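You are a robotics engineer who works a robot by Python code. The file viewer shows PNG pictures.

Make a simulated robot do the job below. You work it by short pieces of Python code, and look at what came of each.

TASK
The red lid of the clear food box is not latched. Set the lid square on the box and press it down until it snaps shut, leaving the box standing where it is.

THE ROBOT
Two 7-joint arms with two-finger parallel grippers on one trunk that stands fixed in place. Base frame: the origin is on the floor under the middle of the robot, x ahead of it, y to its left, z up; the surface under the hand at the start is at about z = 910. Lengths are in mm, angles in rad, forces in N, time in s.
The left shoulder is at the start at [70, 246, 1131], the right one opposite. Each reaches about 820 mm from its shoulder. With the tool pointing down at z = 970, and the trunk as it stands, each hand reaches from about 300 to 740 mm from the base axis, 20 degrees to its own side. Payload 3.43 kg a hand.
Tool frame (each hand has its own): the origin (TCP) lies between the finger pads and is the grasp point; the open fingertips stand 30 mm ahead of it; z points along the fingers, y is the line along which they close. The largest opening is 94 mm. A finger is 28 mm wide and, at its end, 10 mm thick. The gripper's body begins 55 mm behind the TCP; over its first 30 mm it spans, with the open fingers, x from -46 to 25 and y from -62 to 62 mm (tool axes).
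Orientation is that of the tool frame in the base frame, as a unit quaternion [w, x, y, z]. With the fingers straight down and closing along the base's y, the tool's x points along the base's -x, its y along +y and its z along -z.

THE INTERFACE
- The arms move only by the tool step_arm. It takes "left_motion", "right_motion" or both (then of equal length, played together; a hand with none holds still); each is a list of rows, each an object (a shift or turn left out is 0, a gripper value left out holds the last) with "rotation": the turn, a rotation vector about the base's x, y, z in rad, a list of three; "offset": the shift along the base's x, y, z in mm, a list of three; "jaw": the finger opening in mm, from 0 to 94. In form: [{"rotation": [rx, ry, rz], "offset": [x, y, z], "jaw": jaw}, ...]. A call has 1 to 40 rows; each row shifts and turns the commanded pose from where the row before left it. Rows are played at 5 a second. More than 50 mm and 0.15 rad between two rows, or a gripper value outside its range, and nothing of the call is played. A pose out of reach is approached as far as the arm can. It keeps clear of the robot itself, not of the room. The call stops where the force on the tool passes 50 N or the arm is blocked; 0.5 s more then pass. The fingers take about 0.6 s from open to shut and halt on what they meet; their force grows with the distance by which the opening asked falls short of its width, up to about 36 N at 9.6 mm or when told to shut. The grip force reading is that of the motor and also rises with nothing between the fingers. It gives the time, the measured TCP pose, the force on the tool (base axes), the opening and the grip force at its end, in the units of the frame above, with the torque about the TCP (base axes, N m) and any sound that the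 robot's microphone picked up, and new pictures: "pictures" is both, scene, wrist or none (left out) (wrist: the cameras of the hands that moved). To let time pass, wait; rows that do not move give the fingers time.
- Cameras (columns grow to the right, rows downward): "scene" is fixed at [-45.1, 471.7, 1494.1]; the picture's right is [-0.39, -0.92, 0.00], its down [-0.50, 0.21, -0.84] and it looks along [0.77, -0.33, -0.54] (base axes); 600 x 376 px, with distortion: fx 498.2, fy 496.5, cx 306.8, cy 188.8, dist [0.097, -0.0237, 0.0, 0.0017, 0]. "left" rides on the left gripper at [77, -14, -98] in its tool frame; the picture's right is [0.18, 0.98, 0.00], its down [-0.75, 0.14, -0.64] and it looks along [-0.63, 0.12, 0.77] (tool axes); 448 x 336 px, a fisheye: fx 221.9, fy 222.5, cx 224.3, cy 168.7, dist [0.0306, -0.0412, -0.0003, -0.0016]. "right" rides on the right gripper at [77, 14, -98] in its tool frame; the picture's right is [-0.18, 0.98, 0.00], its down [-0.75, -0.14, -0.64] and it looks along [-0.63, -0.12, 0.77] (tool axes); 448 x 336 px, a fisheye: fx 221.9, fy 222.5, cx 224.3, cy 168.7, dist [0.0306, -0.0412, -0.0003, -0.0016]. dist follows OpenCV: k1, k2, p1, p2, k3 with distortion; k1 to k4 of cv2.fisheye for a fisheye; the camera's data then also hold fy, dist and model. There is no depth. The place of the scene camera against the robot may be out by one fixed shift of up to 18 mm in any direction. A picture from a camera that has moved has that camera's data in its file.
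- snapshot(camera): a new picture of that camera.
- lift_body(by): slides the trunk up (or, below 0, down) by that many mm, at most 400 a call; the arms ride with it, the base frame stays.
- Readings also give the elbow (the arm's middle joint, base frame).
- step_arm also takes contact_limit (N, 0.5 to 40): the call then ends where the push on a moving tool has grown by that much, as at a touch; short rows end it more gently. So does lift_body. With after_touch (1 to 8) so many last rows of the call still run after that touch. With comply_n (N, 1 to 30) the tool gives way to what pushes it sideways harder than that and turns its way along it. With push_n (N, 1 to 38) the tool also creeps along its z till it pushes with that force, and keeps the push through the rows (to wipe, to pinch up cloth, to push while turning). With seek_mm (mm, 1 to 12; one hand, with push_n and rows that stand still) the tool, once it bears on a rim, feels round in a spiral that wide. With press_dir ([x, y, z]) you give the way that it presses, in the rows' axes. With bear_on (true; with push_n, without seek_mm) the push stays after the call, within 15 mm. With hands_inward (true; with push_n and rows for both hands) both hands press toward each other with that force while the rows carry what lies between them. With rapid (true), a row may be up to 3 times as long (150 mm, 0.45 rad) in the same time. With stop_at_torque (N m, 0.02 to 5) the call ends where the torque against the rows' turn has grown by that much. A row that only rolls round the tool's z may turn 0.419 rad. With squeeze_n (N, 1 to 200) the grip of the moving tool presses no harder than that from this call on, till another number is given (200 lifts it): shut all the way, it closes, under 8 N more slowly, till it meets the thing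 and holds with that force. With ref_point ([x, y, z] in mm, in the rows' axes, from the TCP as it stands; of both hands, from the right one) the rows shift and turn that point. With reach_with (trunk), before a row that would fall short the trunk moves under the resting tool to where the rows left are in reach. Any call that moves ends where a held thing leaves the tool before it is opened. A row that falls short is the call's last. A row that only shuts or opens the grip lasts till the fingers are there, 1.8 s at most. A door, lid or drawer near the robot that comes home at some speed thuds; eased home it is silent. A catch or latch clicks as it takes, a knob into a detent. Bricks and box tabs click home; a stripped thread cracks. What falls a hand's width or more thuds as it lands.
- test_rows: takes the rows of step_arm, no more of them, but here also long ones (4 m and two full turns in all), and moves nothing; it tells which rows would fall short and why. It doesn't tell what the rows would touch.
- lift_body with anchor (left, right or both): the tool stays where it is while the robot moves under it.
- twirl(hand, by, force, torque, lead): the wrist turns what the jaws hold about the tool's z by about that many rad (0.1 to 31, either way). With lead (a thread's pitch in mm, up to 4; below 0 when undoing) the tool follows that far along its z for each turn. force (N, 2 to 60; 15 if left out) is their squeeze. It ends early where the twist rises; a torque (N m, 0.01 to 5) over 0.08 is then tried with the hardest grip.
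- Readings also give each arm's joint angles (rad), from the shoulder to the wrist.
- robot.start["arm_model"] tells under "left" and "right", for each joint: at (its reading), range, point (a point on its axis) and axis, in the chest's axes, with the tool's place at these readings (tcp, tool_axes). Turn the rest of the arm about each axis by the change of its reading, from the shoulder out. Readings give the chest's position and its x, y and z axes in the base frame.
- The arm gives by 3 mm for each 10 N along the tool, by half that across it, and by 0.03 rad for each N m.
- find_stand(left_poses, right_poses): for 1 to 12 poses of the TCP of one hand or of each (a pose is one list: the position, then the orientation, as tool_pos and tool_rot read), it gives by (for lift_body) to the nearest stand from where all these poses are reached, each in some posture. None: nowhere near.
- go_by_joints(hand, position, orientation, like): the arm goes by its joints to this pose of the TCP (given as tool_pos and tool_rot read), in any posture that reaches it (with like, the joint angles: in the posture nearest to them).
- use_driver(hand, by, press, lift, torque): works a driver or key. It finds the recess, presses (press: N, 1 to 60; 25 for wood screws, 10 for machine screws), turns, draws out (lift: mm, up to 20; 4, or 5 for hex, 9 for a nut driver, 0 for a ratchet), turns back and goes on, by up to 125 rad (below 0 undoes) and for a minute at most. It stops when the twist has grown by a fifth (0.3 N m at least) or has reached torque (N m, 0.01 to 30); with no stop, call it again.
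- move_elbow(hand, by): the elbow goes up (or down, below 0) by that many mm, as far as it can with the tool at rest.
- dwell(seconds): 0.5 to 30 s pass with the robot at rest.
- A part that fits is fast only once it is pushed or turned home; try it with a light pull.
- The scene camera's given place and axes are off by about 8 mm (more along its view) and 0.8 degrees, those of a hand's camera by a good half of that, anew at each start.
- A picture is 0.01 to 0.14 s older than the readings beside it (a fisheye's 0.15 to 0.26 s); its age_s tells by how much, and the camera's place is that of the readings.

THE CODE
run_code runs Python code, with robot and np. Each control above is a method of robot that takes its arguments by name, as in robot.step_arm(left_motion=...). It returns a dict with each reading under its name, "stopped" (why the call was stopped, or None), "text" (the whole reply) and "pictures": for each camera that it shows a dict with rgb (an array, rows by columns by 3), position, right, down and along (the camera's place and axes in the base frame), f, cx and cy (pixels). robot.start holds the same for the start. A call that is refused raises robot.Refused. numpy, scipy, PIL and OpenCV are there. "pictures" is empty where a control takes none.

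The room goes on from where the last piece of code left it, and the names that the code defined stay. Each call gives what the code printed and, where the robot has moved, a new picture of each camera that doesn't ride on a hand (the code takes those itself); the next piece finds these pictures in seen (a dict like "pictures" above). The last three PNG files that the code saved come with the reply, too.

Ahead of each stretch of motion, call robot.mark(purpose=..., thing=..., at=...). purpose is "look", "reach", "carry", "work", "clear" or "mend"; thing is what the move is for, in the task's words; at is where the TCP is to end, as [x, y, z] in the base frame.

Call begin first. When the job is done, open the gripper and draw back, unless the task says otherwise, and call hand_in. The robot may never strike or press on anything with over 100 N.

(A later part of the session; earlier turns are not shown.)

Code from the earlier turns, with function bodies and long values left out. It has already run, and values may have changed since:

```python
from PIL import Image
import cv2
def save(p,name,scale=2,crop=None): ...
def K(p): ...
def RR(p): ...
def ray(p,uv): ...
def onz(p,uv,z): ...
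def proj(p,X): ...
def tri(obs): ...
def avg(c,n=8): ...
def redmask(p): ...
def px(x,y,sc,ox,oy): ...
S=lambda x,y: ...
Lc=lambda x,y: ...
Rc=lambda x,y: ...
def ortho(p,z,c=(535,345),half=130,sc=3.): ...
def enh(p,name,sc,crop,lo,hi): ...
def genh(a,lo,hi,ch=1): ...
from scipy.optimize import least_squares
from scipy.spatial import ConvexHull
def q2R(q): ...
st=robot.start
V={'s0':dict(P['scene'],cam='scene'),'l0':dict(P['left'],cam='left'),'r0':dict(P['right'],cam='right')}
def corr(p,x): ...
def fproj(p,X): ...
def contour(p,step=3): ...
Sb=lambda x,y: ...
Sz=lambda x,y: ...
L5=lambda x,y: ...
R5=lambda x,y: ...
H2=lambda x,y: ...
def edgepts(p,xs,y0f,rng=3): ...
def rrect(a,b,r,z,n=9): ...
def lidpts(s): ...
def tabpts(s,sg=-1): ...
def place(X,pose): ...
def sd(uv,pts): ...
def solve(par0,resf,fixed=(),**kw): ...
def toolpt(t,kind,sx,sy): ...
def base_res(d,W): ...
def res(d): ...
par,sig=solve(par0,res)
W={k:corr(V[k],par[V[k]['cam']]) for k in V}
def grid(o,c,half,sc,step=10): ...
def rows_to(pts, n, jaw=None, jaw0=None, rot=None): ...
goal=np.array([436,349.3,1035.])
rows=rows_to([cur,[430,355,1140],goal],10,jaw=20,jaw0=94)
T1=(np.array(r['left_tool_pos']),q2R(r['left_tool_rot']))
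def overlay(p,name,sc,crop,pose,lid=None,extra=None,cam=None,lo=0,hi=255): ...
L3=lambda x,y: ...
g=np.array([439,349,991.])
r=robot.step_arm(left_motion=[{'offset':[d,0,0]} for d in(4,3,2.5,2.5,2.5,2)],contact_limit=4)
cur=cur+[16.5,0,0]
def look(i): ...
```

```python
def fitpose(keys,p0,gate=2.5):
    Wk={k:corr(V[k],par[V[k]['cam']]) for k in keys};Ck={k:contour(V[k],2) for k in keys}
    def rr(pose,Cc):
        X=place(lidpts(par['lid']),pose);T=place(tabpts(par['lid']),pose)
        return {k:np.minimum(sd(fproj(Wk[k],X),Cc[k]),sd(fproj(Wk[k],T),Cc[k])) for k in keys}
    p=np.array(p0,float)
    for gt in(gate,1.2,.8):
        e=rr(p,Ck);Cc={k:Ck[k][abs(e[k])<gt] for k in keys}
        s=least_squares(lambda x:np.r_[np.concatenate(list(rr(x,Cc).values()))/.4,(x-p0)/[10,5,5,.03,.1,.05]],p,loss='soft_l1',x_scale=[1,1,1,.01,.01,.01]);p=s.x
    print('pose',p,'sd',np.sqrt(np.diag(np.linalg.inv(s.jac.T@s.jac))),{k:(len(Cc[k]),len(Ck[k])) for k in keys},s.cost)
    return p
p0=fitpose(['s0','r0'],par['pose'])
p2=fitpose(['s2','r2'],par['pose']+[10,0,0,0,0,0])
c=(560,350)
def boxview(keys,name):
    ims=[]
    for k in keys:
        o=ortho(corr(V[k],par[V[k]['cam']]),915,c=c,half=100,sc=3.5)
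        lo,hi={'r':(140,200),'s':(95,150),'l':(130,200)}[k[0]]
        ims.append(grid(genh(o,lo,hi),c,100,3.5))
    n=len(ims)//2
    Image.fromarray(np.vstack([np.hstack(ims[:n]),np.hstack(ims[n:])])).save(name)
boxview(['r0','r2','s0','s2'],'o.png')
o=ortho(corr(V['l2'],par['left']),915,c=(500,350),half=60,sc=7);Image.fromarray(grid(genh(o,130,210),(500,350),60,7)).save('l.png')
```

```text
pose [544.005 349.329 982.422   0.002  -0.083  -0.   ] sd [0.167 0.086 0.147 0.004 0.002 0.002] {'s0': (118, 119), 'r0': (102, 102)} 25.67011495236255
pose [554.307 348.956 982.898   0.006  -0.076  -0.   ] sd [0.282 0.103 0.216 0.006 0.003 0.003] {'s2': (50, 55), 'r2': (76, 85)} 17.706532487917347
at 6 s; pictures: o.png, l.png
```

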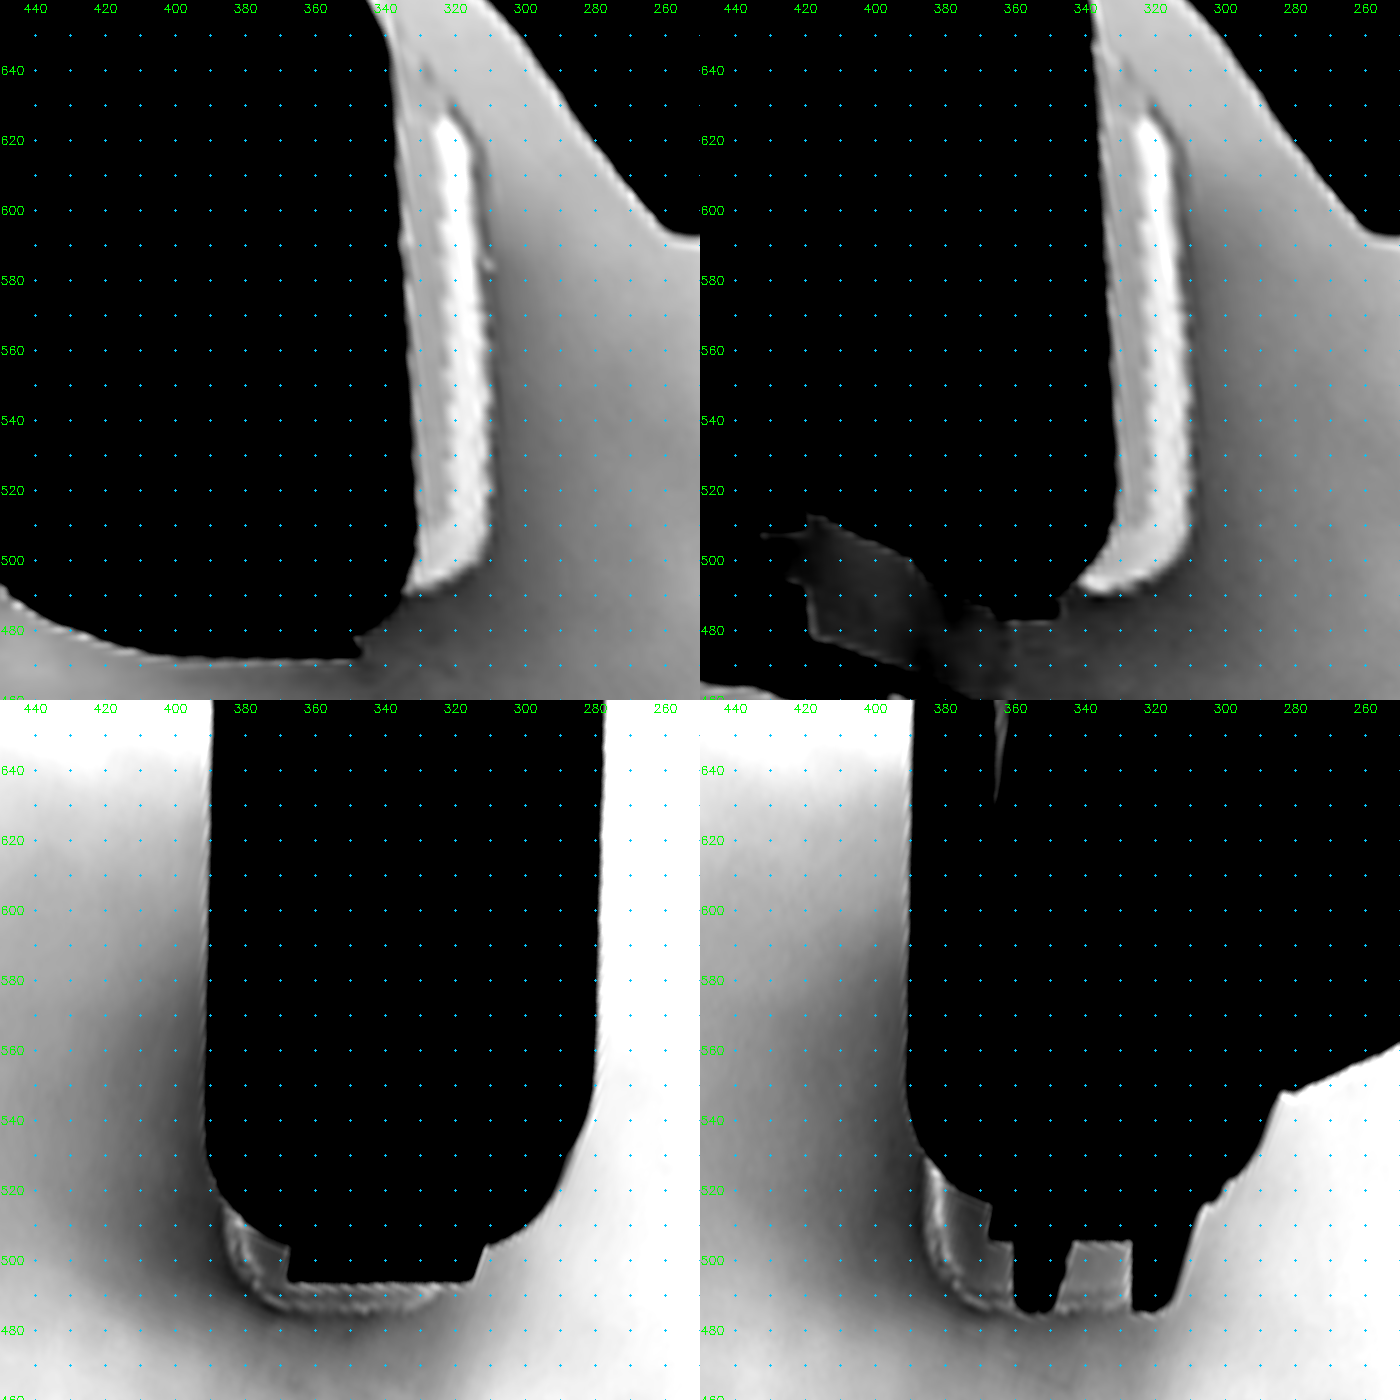

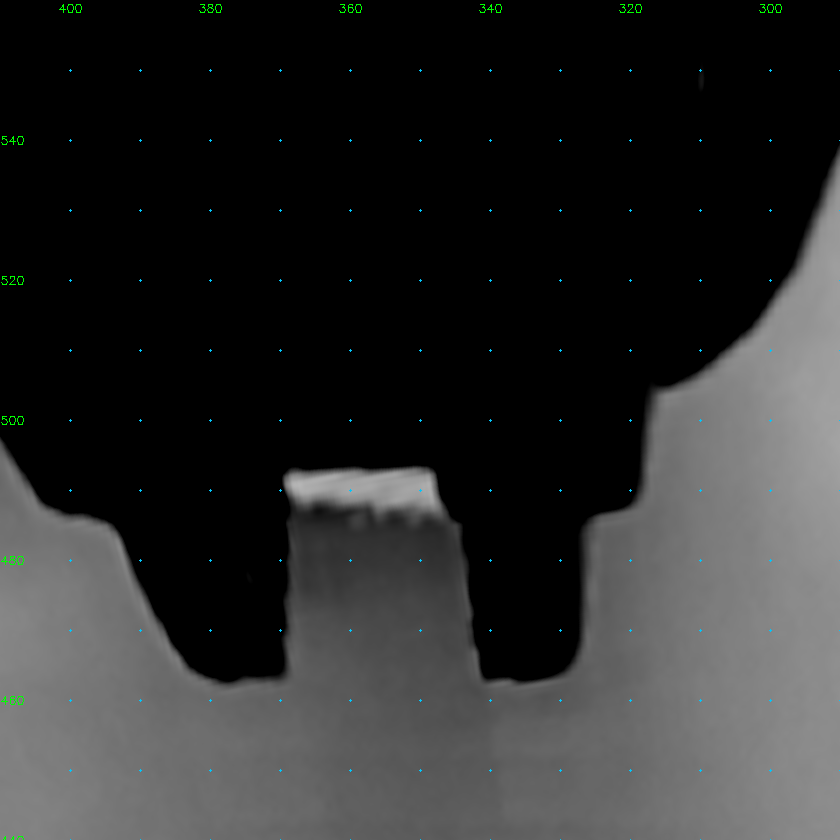

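```python
robot.mark(purpose='work',thing='red lid',at=[460,349,991])
r=robot.step_arm(left_motion=[{'offset':[1.5,0,0]}]*3,contact_limit=4);print(r['text']);cur=cur+[4.5,0,0]
look(3)
overlay(V['l3'],'l.png',5,(120,80,330,220),p2)
overlay(V['s3'],'s.png',8,(180,205,310,325),p2)
overlay(V['r3'],'r.png',9,(330,60,430,165),p2)
```

```text
time_s: 6.8
left_tool_pos: [460.4, 349.6, 990.1]
left_tool_rot: [-0.002, 0.0, 1.0, 0.001]
left_ft_force: [0.4, 0.0, -0.7]
left_wrist_torque: [0.01, 0.01, -0.02]
left_gripper_width: 19.9
left_finger_force: 0.1
left_joint angles: [2.66, -0.19, -0.419, 1.923, 0.731, -1.035, -0.325]
left_elbow: [227.0, 201.0, 1373.4]
right_tool_pos: [422.3, 49.4, 1207.3]
right_tool_rot: [-0.001, 0.0, 1.0, 0.0]
right_ft_force: [-0.1, 0.1, 0.4]
right_wrist_torque: [0.0, -0.02, 0.03]
right_gripper_width: 94.0
right_finger_force: 0.0
right_joint angles: [2.494, 0.072, 1.22, 1.316, 1.861, 1.984, -2.698]
right_elbow: [253.2, -239.6, 1353.7]
left joints allow a turn about the tool's z of: [4.014, -0.698]
trunk travel left (down, up): [-711.0, 129.0]
chest position: [0.8, -0.0, 1131.1]
chest axes: [[1.0, 0.0, -0.0002], [0.0, 1.0, -0.0001], [0.0002, 0.0001, 1.0]]
at 7 s; pictures: scene, l.png, s.png, r.png
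```

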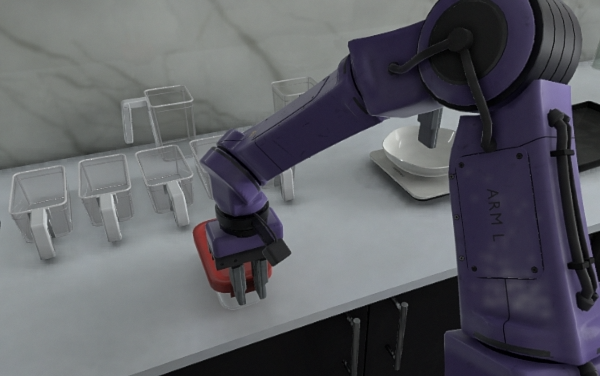

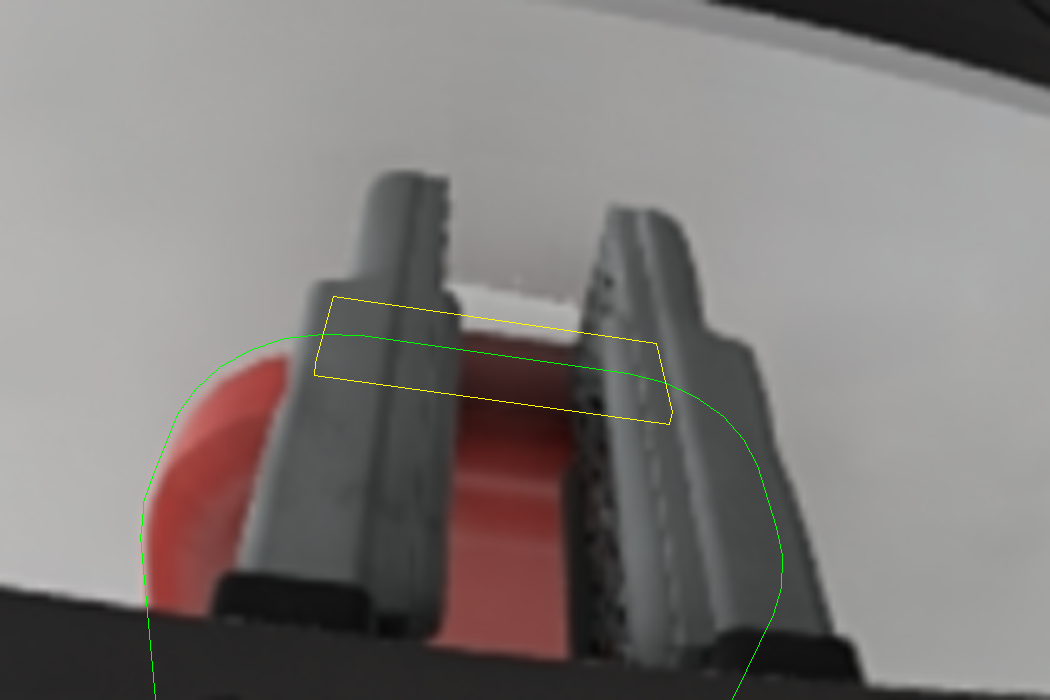

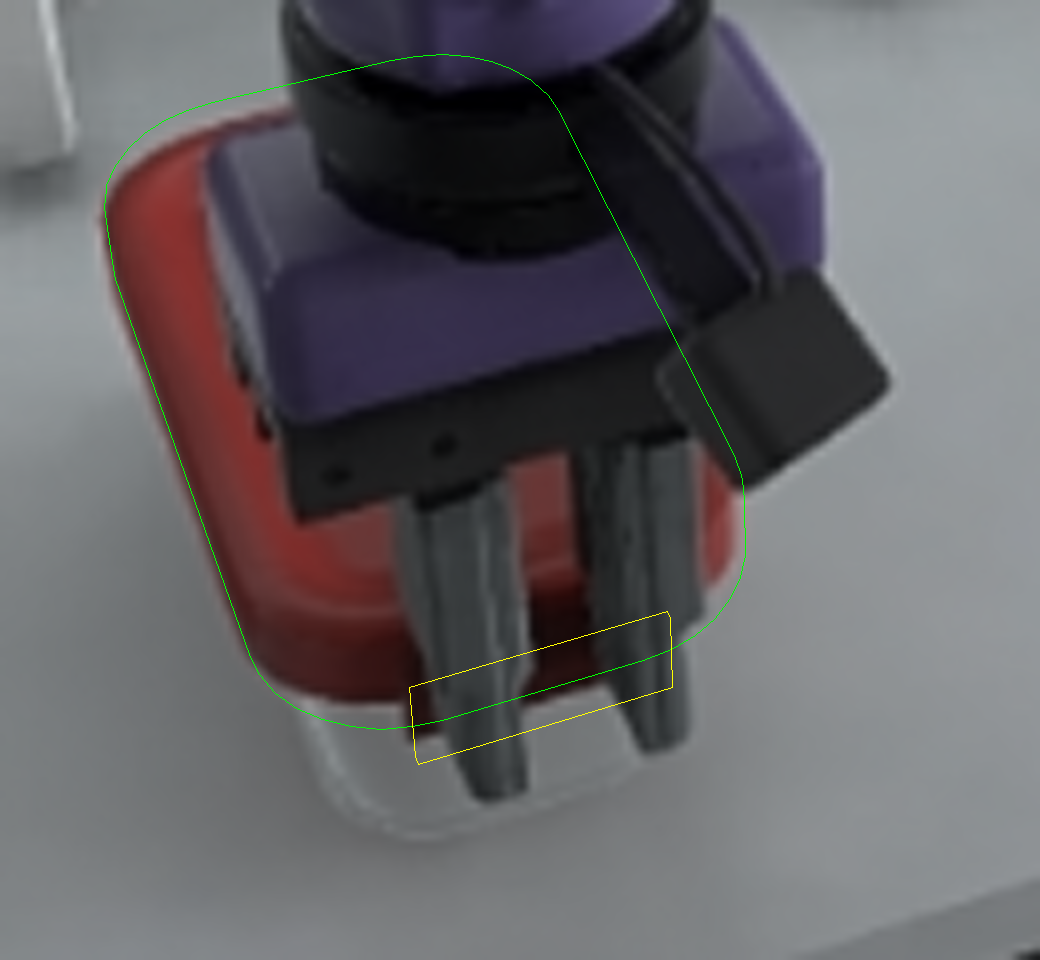

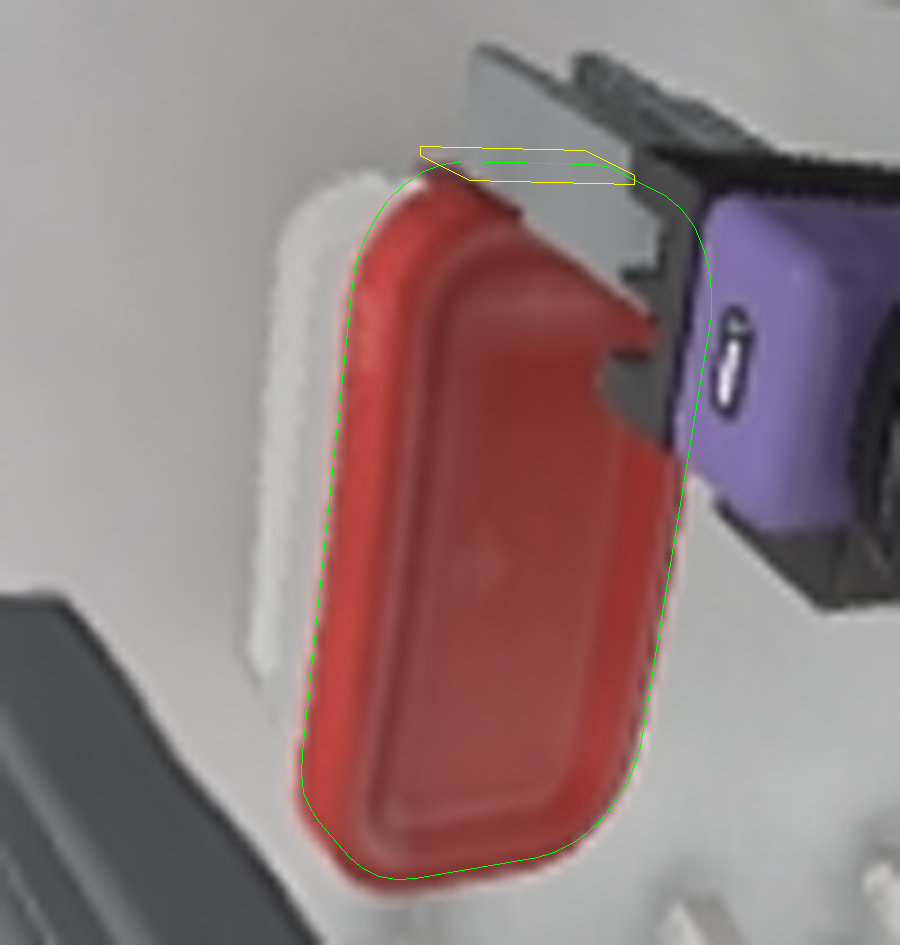

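```python
p3=fitpose(['s3','r3'],p2+[4,0,-2,0,.03,0],gate=4)
p3=fitpose(['s3','r3'],p3)
boxview(['r0','r3','s2','s3'],'o.png')
overlay(V['s3'],'s.png',8,(180,205,310,325),p3)
overlay(V['r3'],'r.png',9,(330,60,430,165),p3)
```

```text
pose [559.445 349.431 982.578   0.019  -0.063   0.001] sd [0.341 0.121 0.239 0.006 0.004 0.003] {'s3': (36, 49), 'r3': (75, 84)} 25.766867436133246
pose [559.441 349.427 982.579   0.019  -0.063   0.001] sd [0.34  0.121 0.239 0.006 0.004 0.003] {'s3': (36, 49), 'r3': (75, 84)} 25.591279952326854
at 7 s; pictures: o.png, s.png, r.png
```

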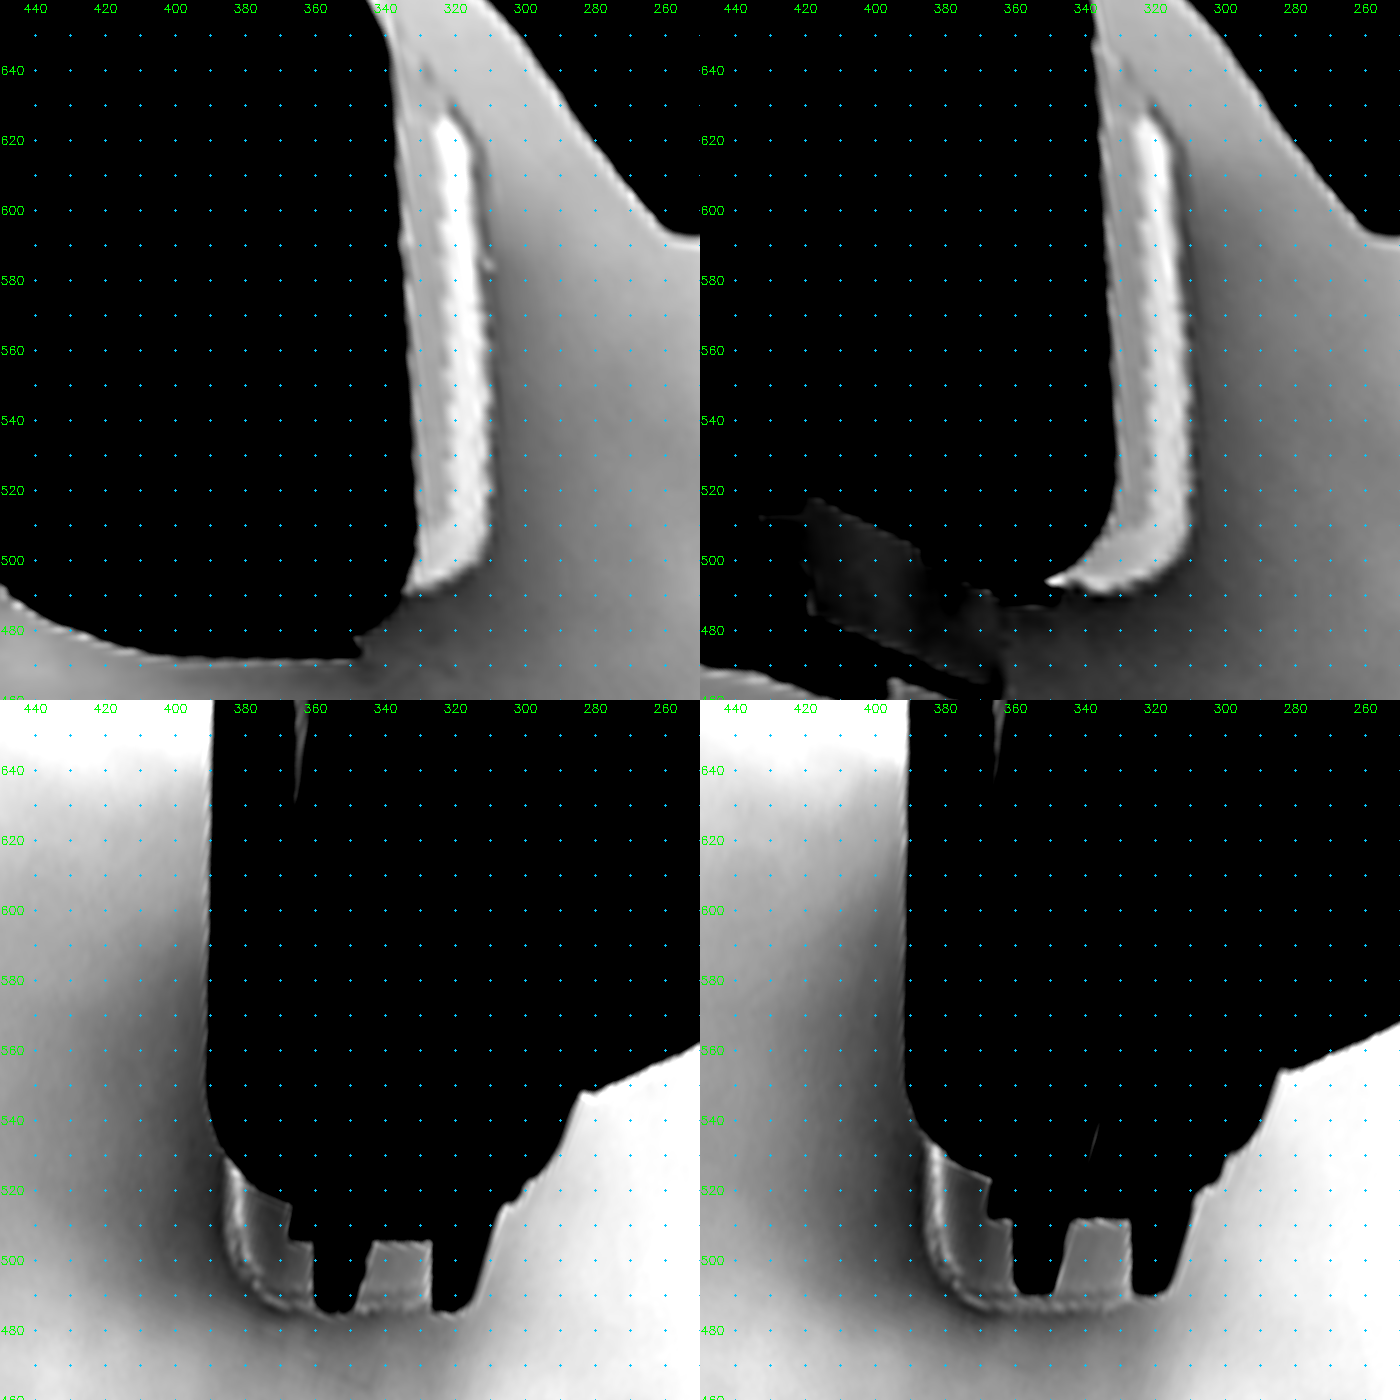

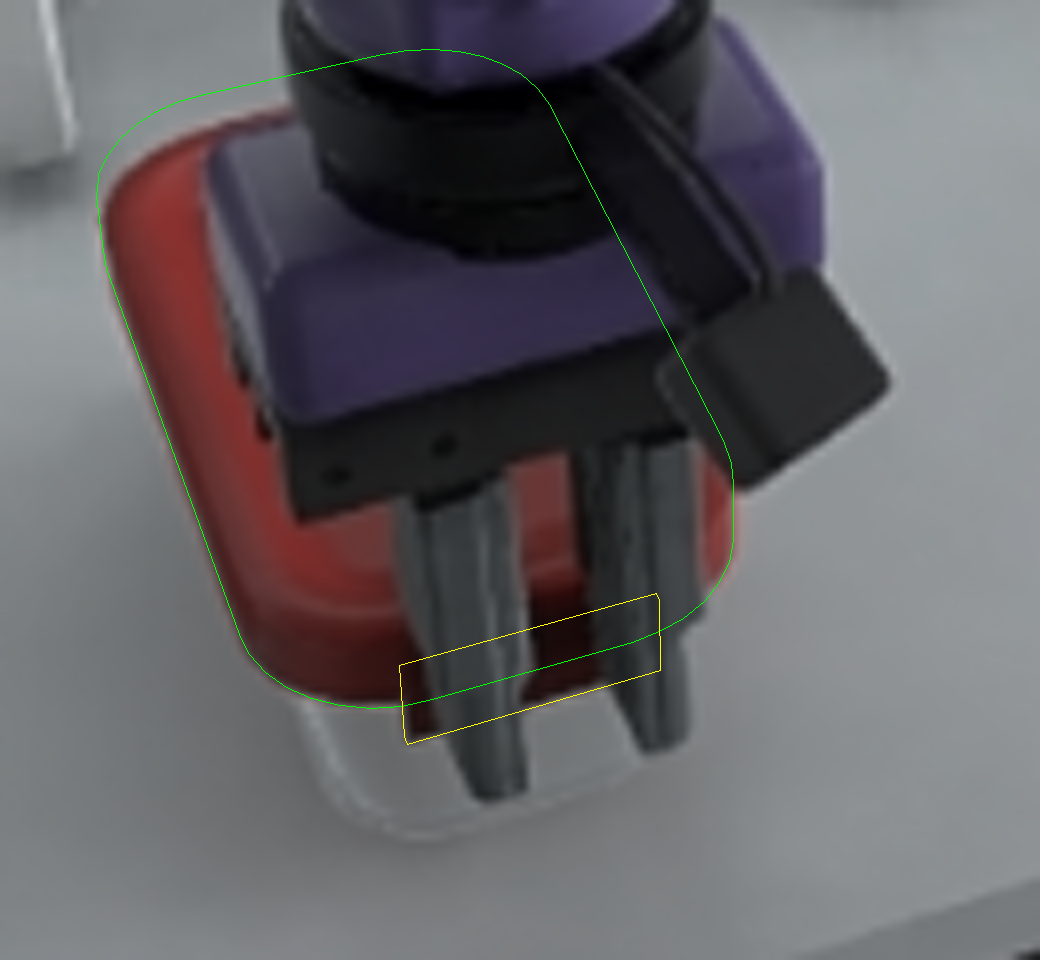

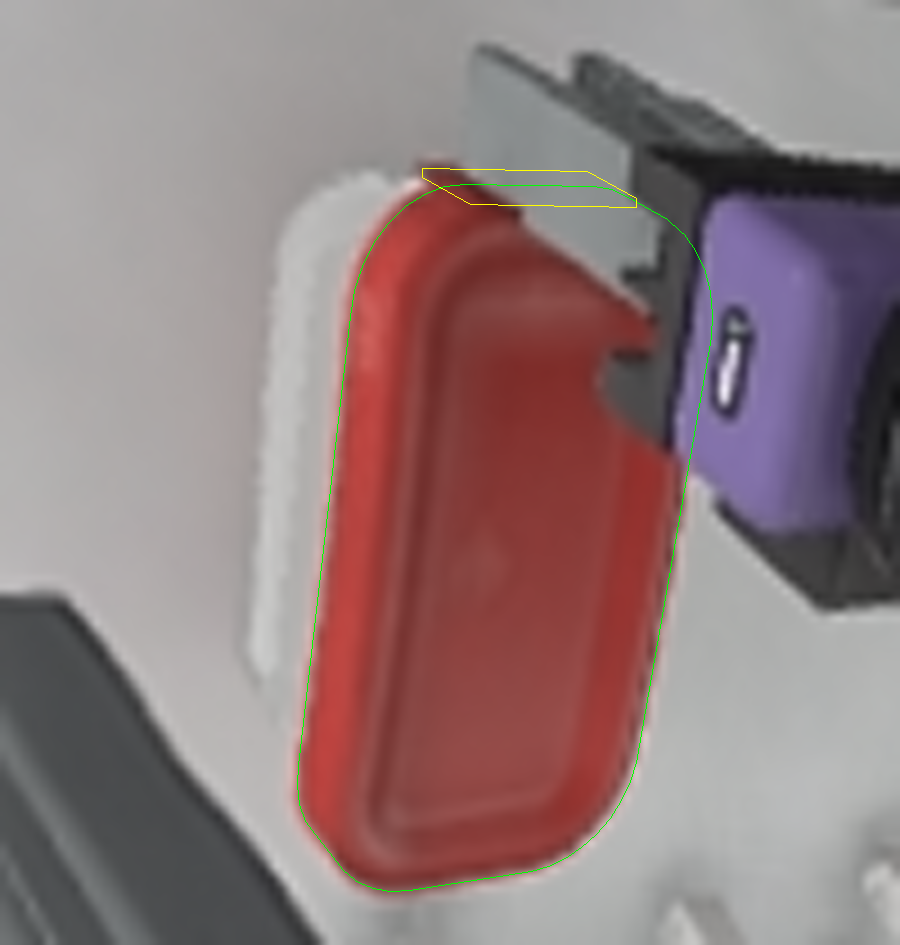

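```python
look(4)
for c_ in 'slr': print(c_,V[c_+'4']['age_s'],V[c_+'3']['age_s'],np.abs(V[c_+'4']['rgb']-V[c_+'3']['rgb']).max())
p4=fitpose(['s4','r4'],np.array([558.5,349,979,0,-.01,0]),gate=4)
overlay(V['l4'],'l.png',5,(120,80,330,220),p4)
overlay(V['s4'],'s.png',8,(180,205,310,325),p4)
overlay(V['r4'],'r.png',9,(330,60,430,165),p4)
```

```text
s 0.079 0.079 1.5
l 0.177 0.177 8.75
r 0.195 0.195 9.916666666666657
pose [559.453 349.435 982.578   0.018  -0.063   0.001] sd [0.341 0.121 0.239 0.007 0.004 0.003] {'s4': (36, 49), 'r4': (75, 84)} 26.042864465821253
at 7 s; pictures: l.png, s.png, r.png
```

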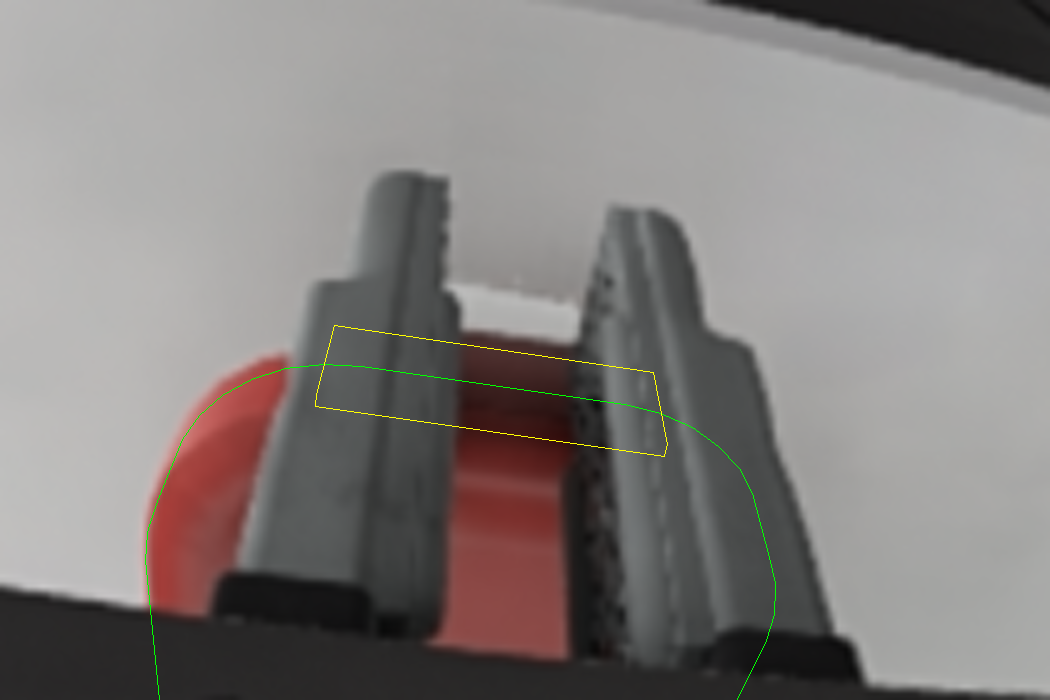

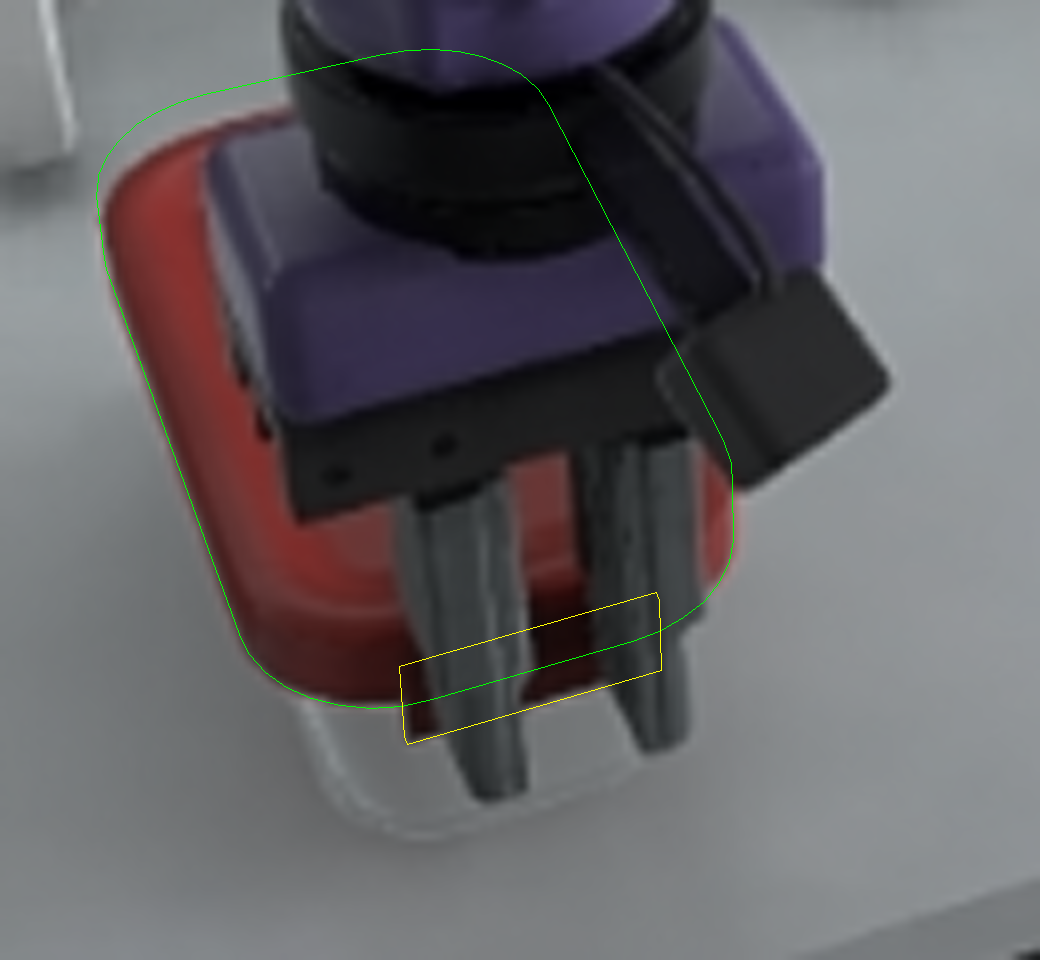

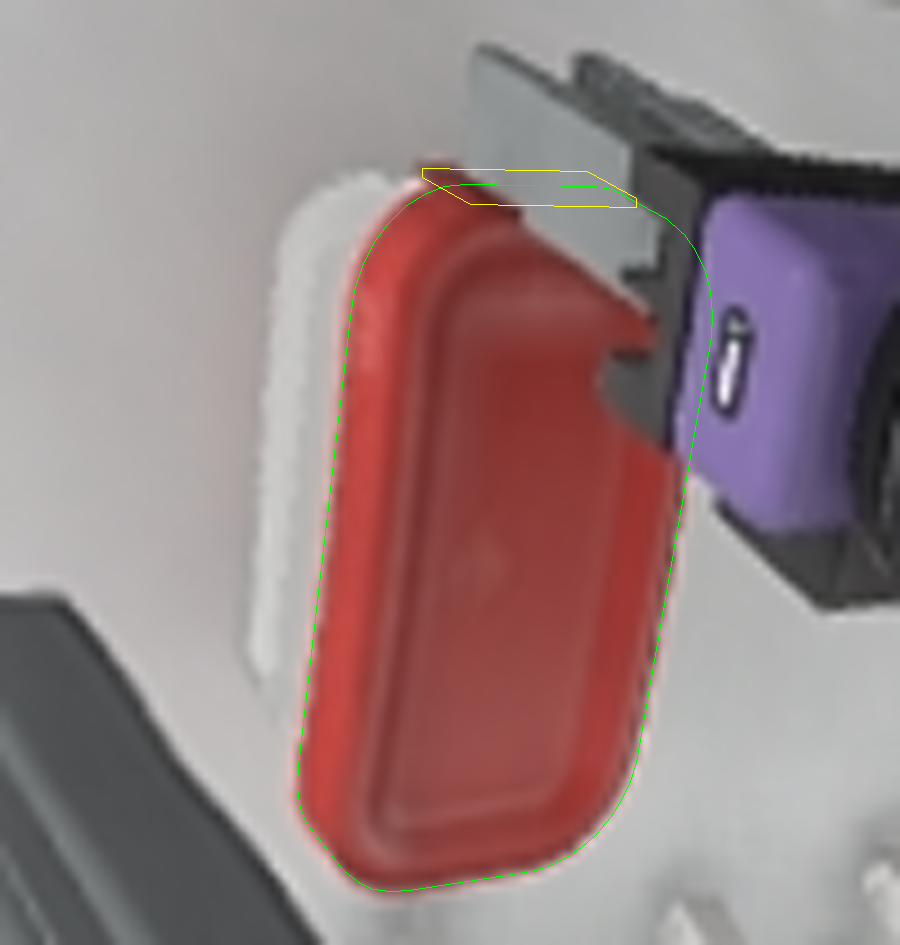

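```python
r=robot.dwell(seconds=0.5);print(r['text'])
look(4)
p4=fitpose(['s4','r4'],np.array([558.5,349,979,0,-.01,0]),gate=4)
overlay(V['l4'],'l.png',5,(120,80,330,220),p4)
overlay(V['s4'],'s.png',8,(180,205,310,325),p4)
overlay(V['r4'],'r.png',9,(330,60,430,165),p4)
```

```text
time_s: 7.3
left_tool_pos: [460.5, 349.8, 990.1]
left_tool_rot: [-0.002, 0.0, 1.0, 0.001]
left_ft_force: [-0.5, -1.2, -1.4]
left_mean force: [0.52, -0.18, 0.11]
left_wrist_torque: [0.02, -0.01, -0.01]
left_gripper_width: 19.9
left_finger_force: 0.1
left_joint angles: [2.658, -0.19, -0.419, 1.923, 0.731, -1.033, -0.325]
left_elbow: [227.0, 201.0, 1373.4]
right_tool_pos: [422.3, 49.3, 1207.3]
right_tool_rot: [-0.001, 0.0, 1.0, 0.0]
right_ft_force: [0.1, 0.0, 0.3]
right_mean force: [0.44, -0.35, -0.23]
right_wrist_torque: [0.02, -0.04, -0.03]
right_gripper_width: 94.0
right_finger_force: 0.0
right_joint angles: [2.494, 0.072, 1.22, 1.316, 1.861, 1.984, -2.698]
right_elbow: [253.2, -239.6, 1353.7]
trunk travel left (down, up): [-711.0, 129.0]
chest position: [0.8, -0.0, 1131.1]
chest axes: [[1.0, 0.0, -0.0001], [0.0, 1.0, -0.0001], [0.0001, 0.0001, 1.0]]
pose [560.389 349.256 978.79    0.001   0.003  -0.004] sd [0.305 0.106 0.232 0.005 0.003 0.003] {'s4': (43, 47), 'r4': (73, 82)} 15.059176601441909
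at 7 s; pictures: scene, l.png, s.png, r.png
```

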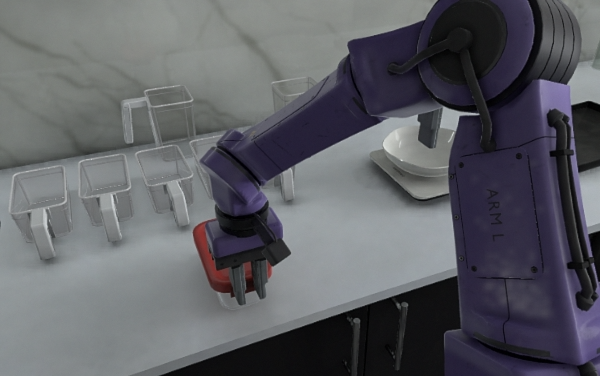

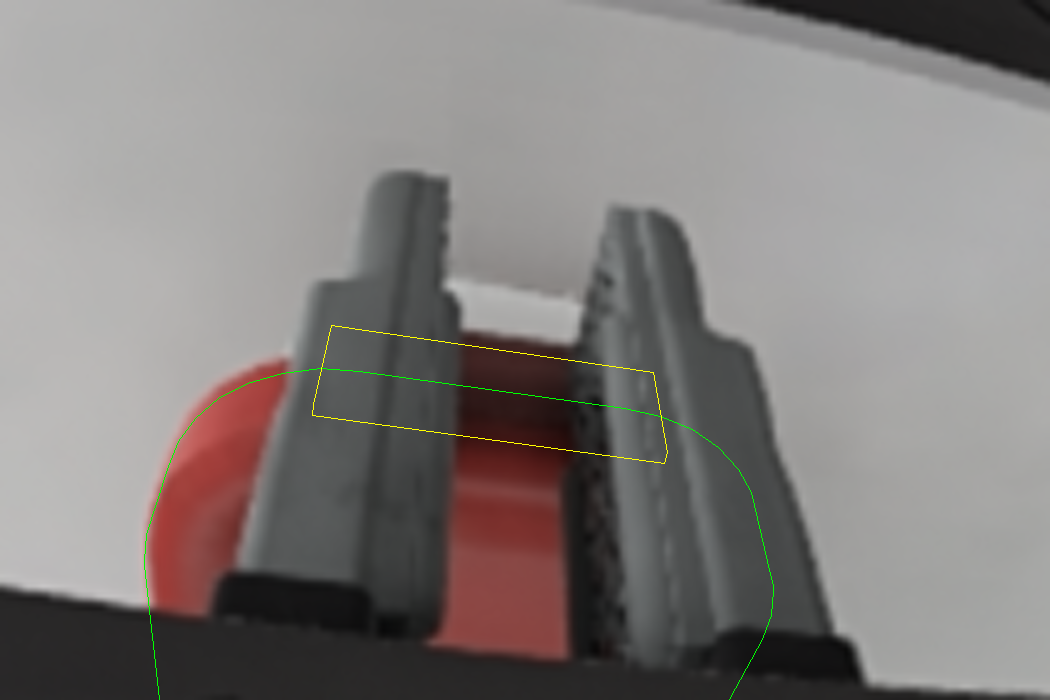

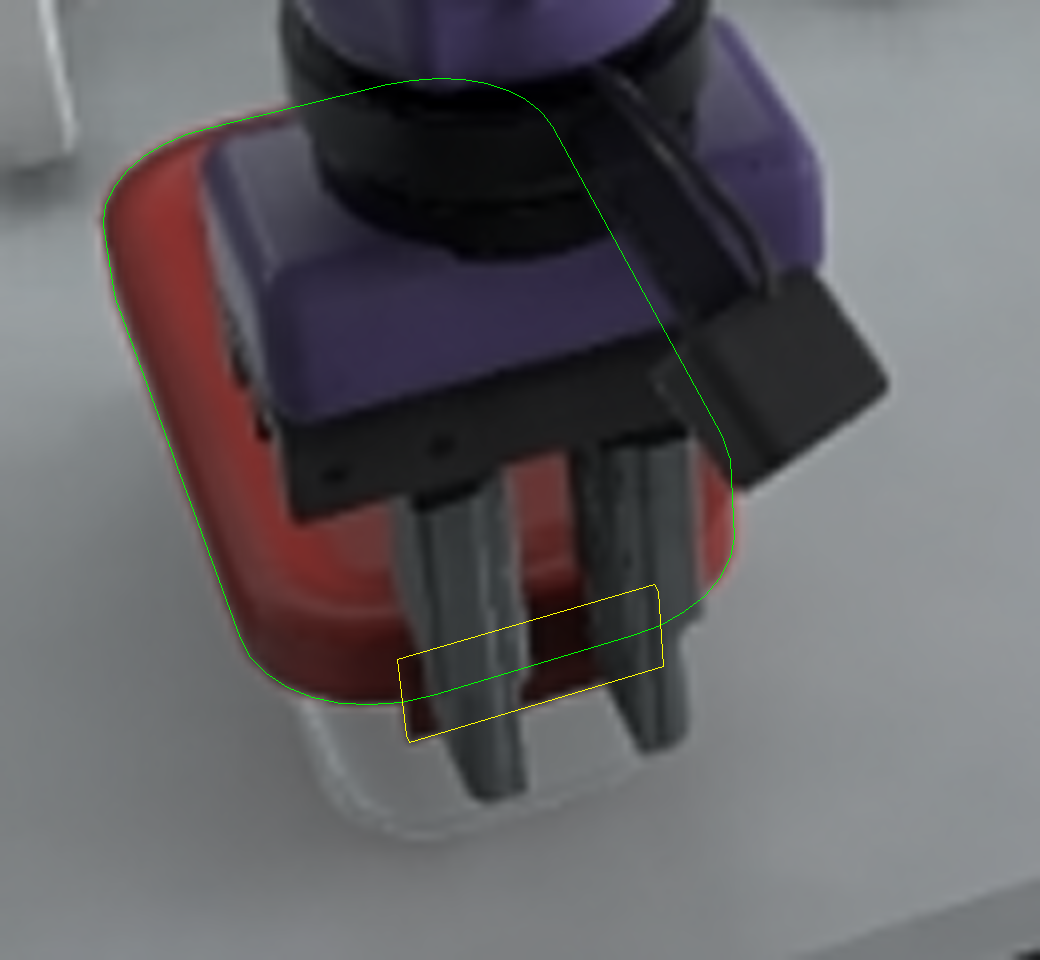

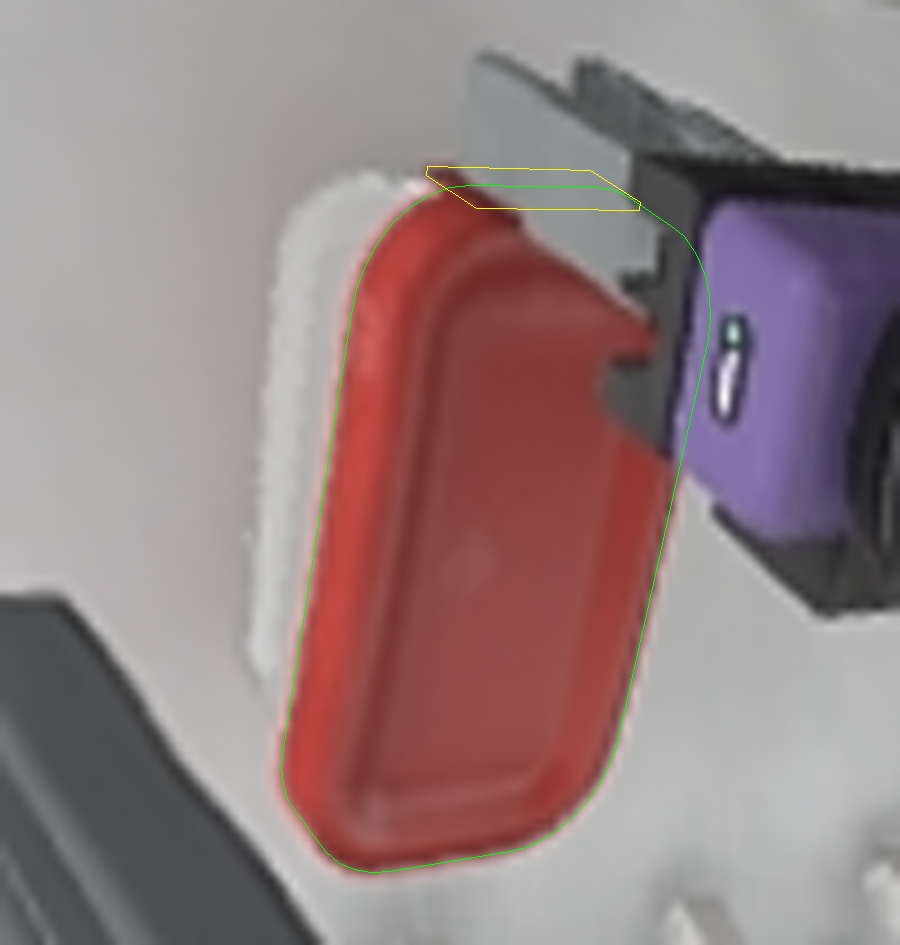

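```python
robot.mark(purpose='reach',thing='red lid',at=[559,349,1012])
rows=[{'offset':list(o)} for o in[(-4,0,4),(-1,0,14),(4,0,14),(22,0,6),(38,0,0),(30,0,-4),(10,0,-8),(0,0,-5)]]
r=robot.step_arm(left_motion=rows);print(r['left_tool_pos'],r['left_ft_force'],r['stopped'])
look(5)
p5=fitpose(['s5','r5'],p4)
if abs(p5[0]-p4[0])<2.5 and abs(p5[4])<.02:
    robot.mark(purpose='work',thing='red lid',at=[559,349,996])
    r=robot.step_arm(left_motion=[{'offset':[0,0,-2.5]}]*9,contact_limit=4);print(r['text'])
    look(6)
    r=robot.step_arm(left_motion=[{'offset':[0,0,0]}]*7,push_n=28);print(r['text'])
    look(7)
    p7=fitpose(['s7','r7'],p4-[0,0,3,0,0,0])
    overlay(V['l7'],'l.png',4,(100,20,350,220),p4)
    overlay(V['s7'],'s.png',8,(180,205,310,325),p4)
    overlay(V['r7'],'r.png',9,(330,60,430,165),p4)
```

```text
[559.6, 349.2, 1012.1] [-0.3, 0.0, 0.3] None
pose [560.43  349.284 978.708  -0.002   0.002  -0.003] sd [0.181 0.089 0.176 0.004 0.002 0.002] {'s5': (97, 100), 'r5': (83, 100)} 17.147388126652206
time_s: 11.1
left_tool_pos: [559.5, 350.1, 1005.0]
left_tool_rot: [-0.001, 0.0, 1.0, 0.001]
left_ft_force: [-0.6, 0.4, 1.1]
left_wrist_torque: [0.0, 0.0, -0.02]
left_gripper_width: 19.9
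left_finger_force: 0.0
left_joint angles: [2.423, -0.126, -0.428, 1.461, 0.771, -1.267, -0.113]
left_elbow: [281.0, 221.6, 1328.8]
right_tool_pos: [422.2, 49.2, 1207.3]
right_tool_rot: [-0.001, 0.0, 1.0, 0.0]
right_ft_force: [0.2, 0.0, -0.7]
right_wrist_torque: [-0.03, -0.01, 0.01]
right_gripper_width: 94.0
right_finger_force: 0.1
right_joint angles: [2.494, 0.072, 1.22, 1.316, 1.861, 1.984, -2.698]
right_elbow: [253.2, -239.6, 1353.7]
left joints allow a turn about the tool's z of: [3.84, -2.618]
trunk travel left (down, up): [-711.0, 129.0]
chest position: [0.7, -0.1, 1131.3]
chest axes: [[1.0, 0.0, 0.0], [0.0, 1.0, 0.0], [0.0, 0.0, 1.0]]
stopped in row 6 (left hand): the force on the tool changed by as much as was asked; the commanded pose now lies on the row's line, as far along as the tool got
time_s: 12.6
left_tool_pos: [559.0, 349.8, 1004.1]
left_tool_rot: [0.003, 0.0, 1.0, 0.003]
left_ft_force: [1.2, 2.4, 27.0]
left_mean force: [0.86, 1.52, 18.38]
left_wrist_torque: [-0.03, 0.12, 0.01]
left_gripper_width: 19.8
left_finger_force: 0.1
left_joint angles: [2.414, -0.122, -0.426, 1.459, 0.766, -1.25, -0.119]
left_elbow: [281.6, 224.1, 1330.3]
right_tool_pos: [417.9, 47.8, 1208.9]
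right_tool_rot: [0.001, 0.0, 1.0, 0.001]
right_ft_force: [-1.3, 0.4, 0.0]
right_mean force: [0.23, -0.01, -0.23]
right_wrist_torque: [0.0, -0.02, 0.0]
right_gripper_width: 94.0
right_finger_force: 0.0
right_joint angles: [2.492, 0.073, 1.22, 1.318, 1.861, 1.983, -2.697]
right_elbow: [253.2, -239.6, 1353.7]
left joints allow a turn about the tool's z of: [3.84, -2.793]
trunk travel left (down, up): [-711.0, 129.0]
chest position: [-3.9, -0.3, 1130.7]
chest axes: [[1.0, 0.0001, 0.0029], [-0.0001, 1.0, 0.0017], [-0.0029, -0.0017, 1.0]]
heard: snap
pose [560.718 349.211 977.45   -0.005  -0.005  -0.004] sd [0.19  0.09  0.194 0.005 0.003 0.002] {'s7': (93, 96), 'r7': (81, 102)} 21.130909025568414
at 13 s; pictures: scene, l.png, s.png, r.png
```

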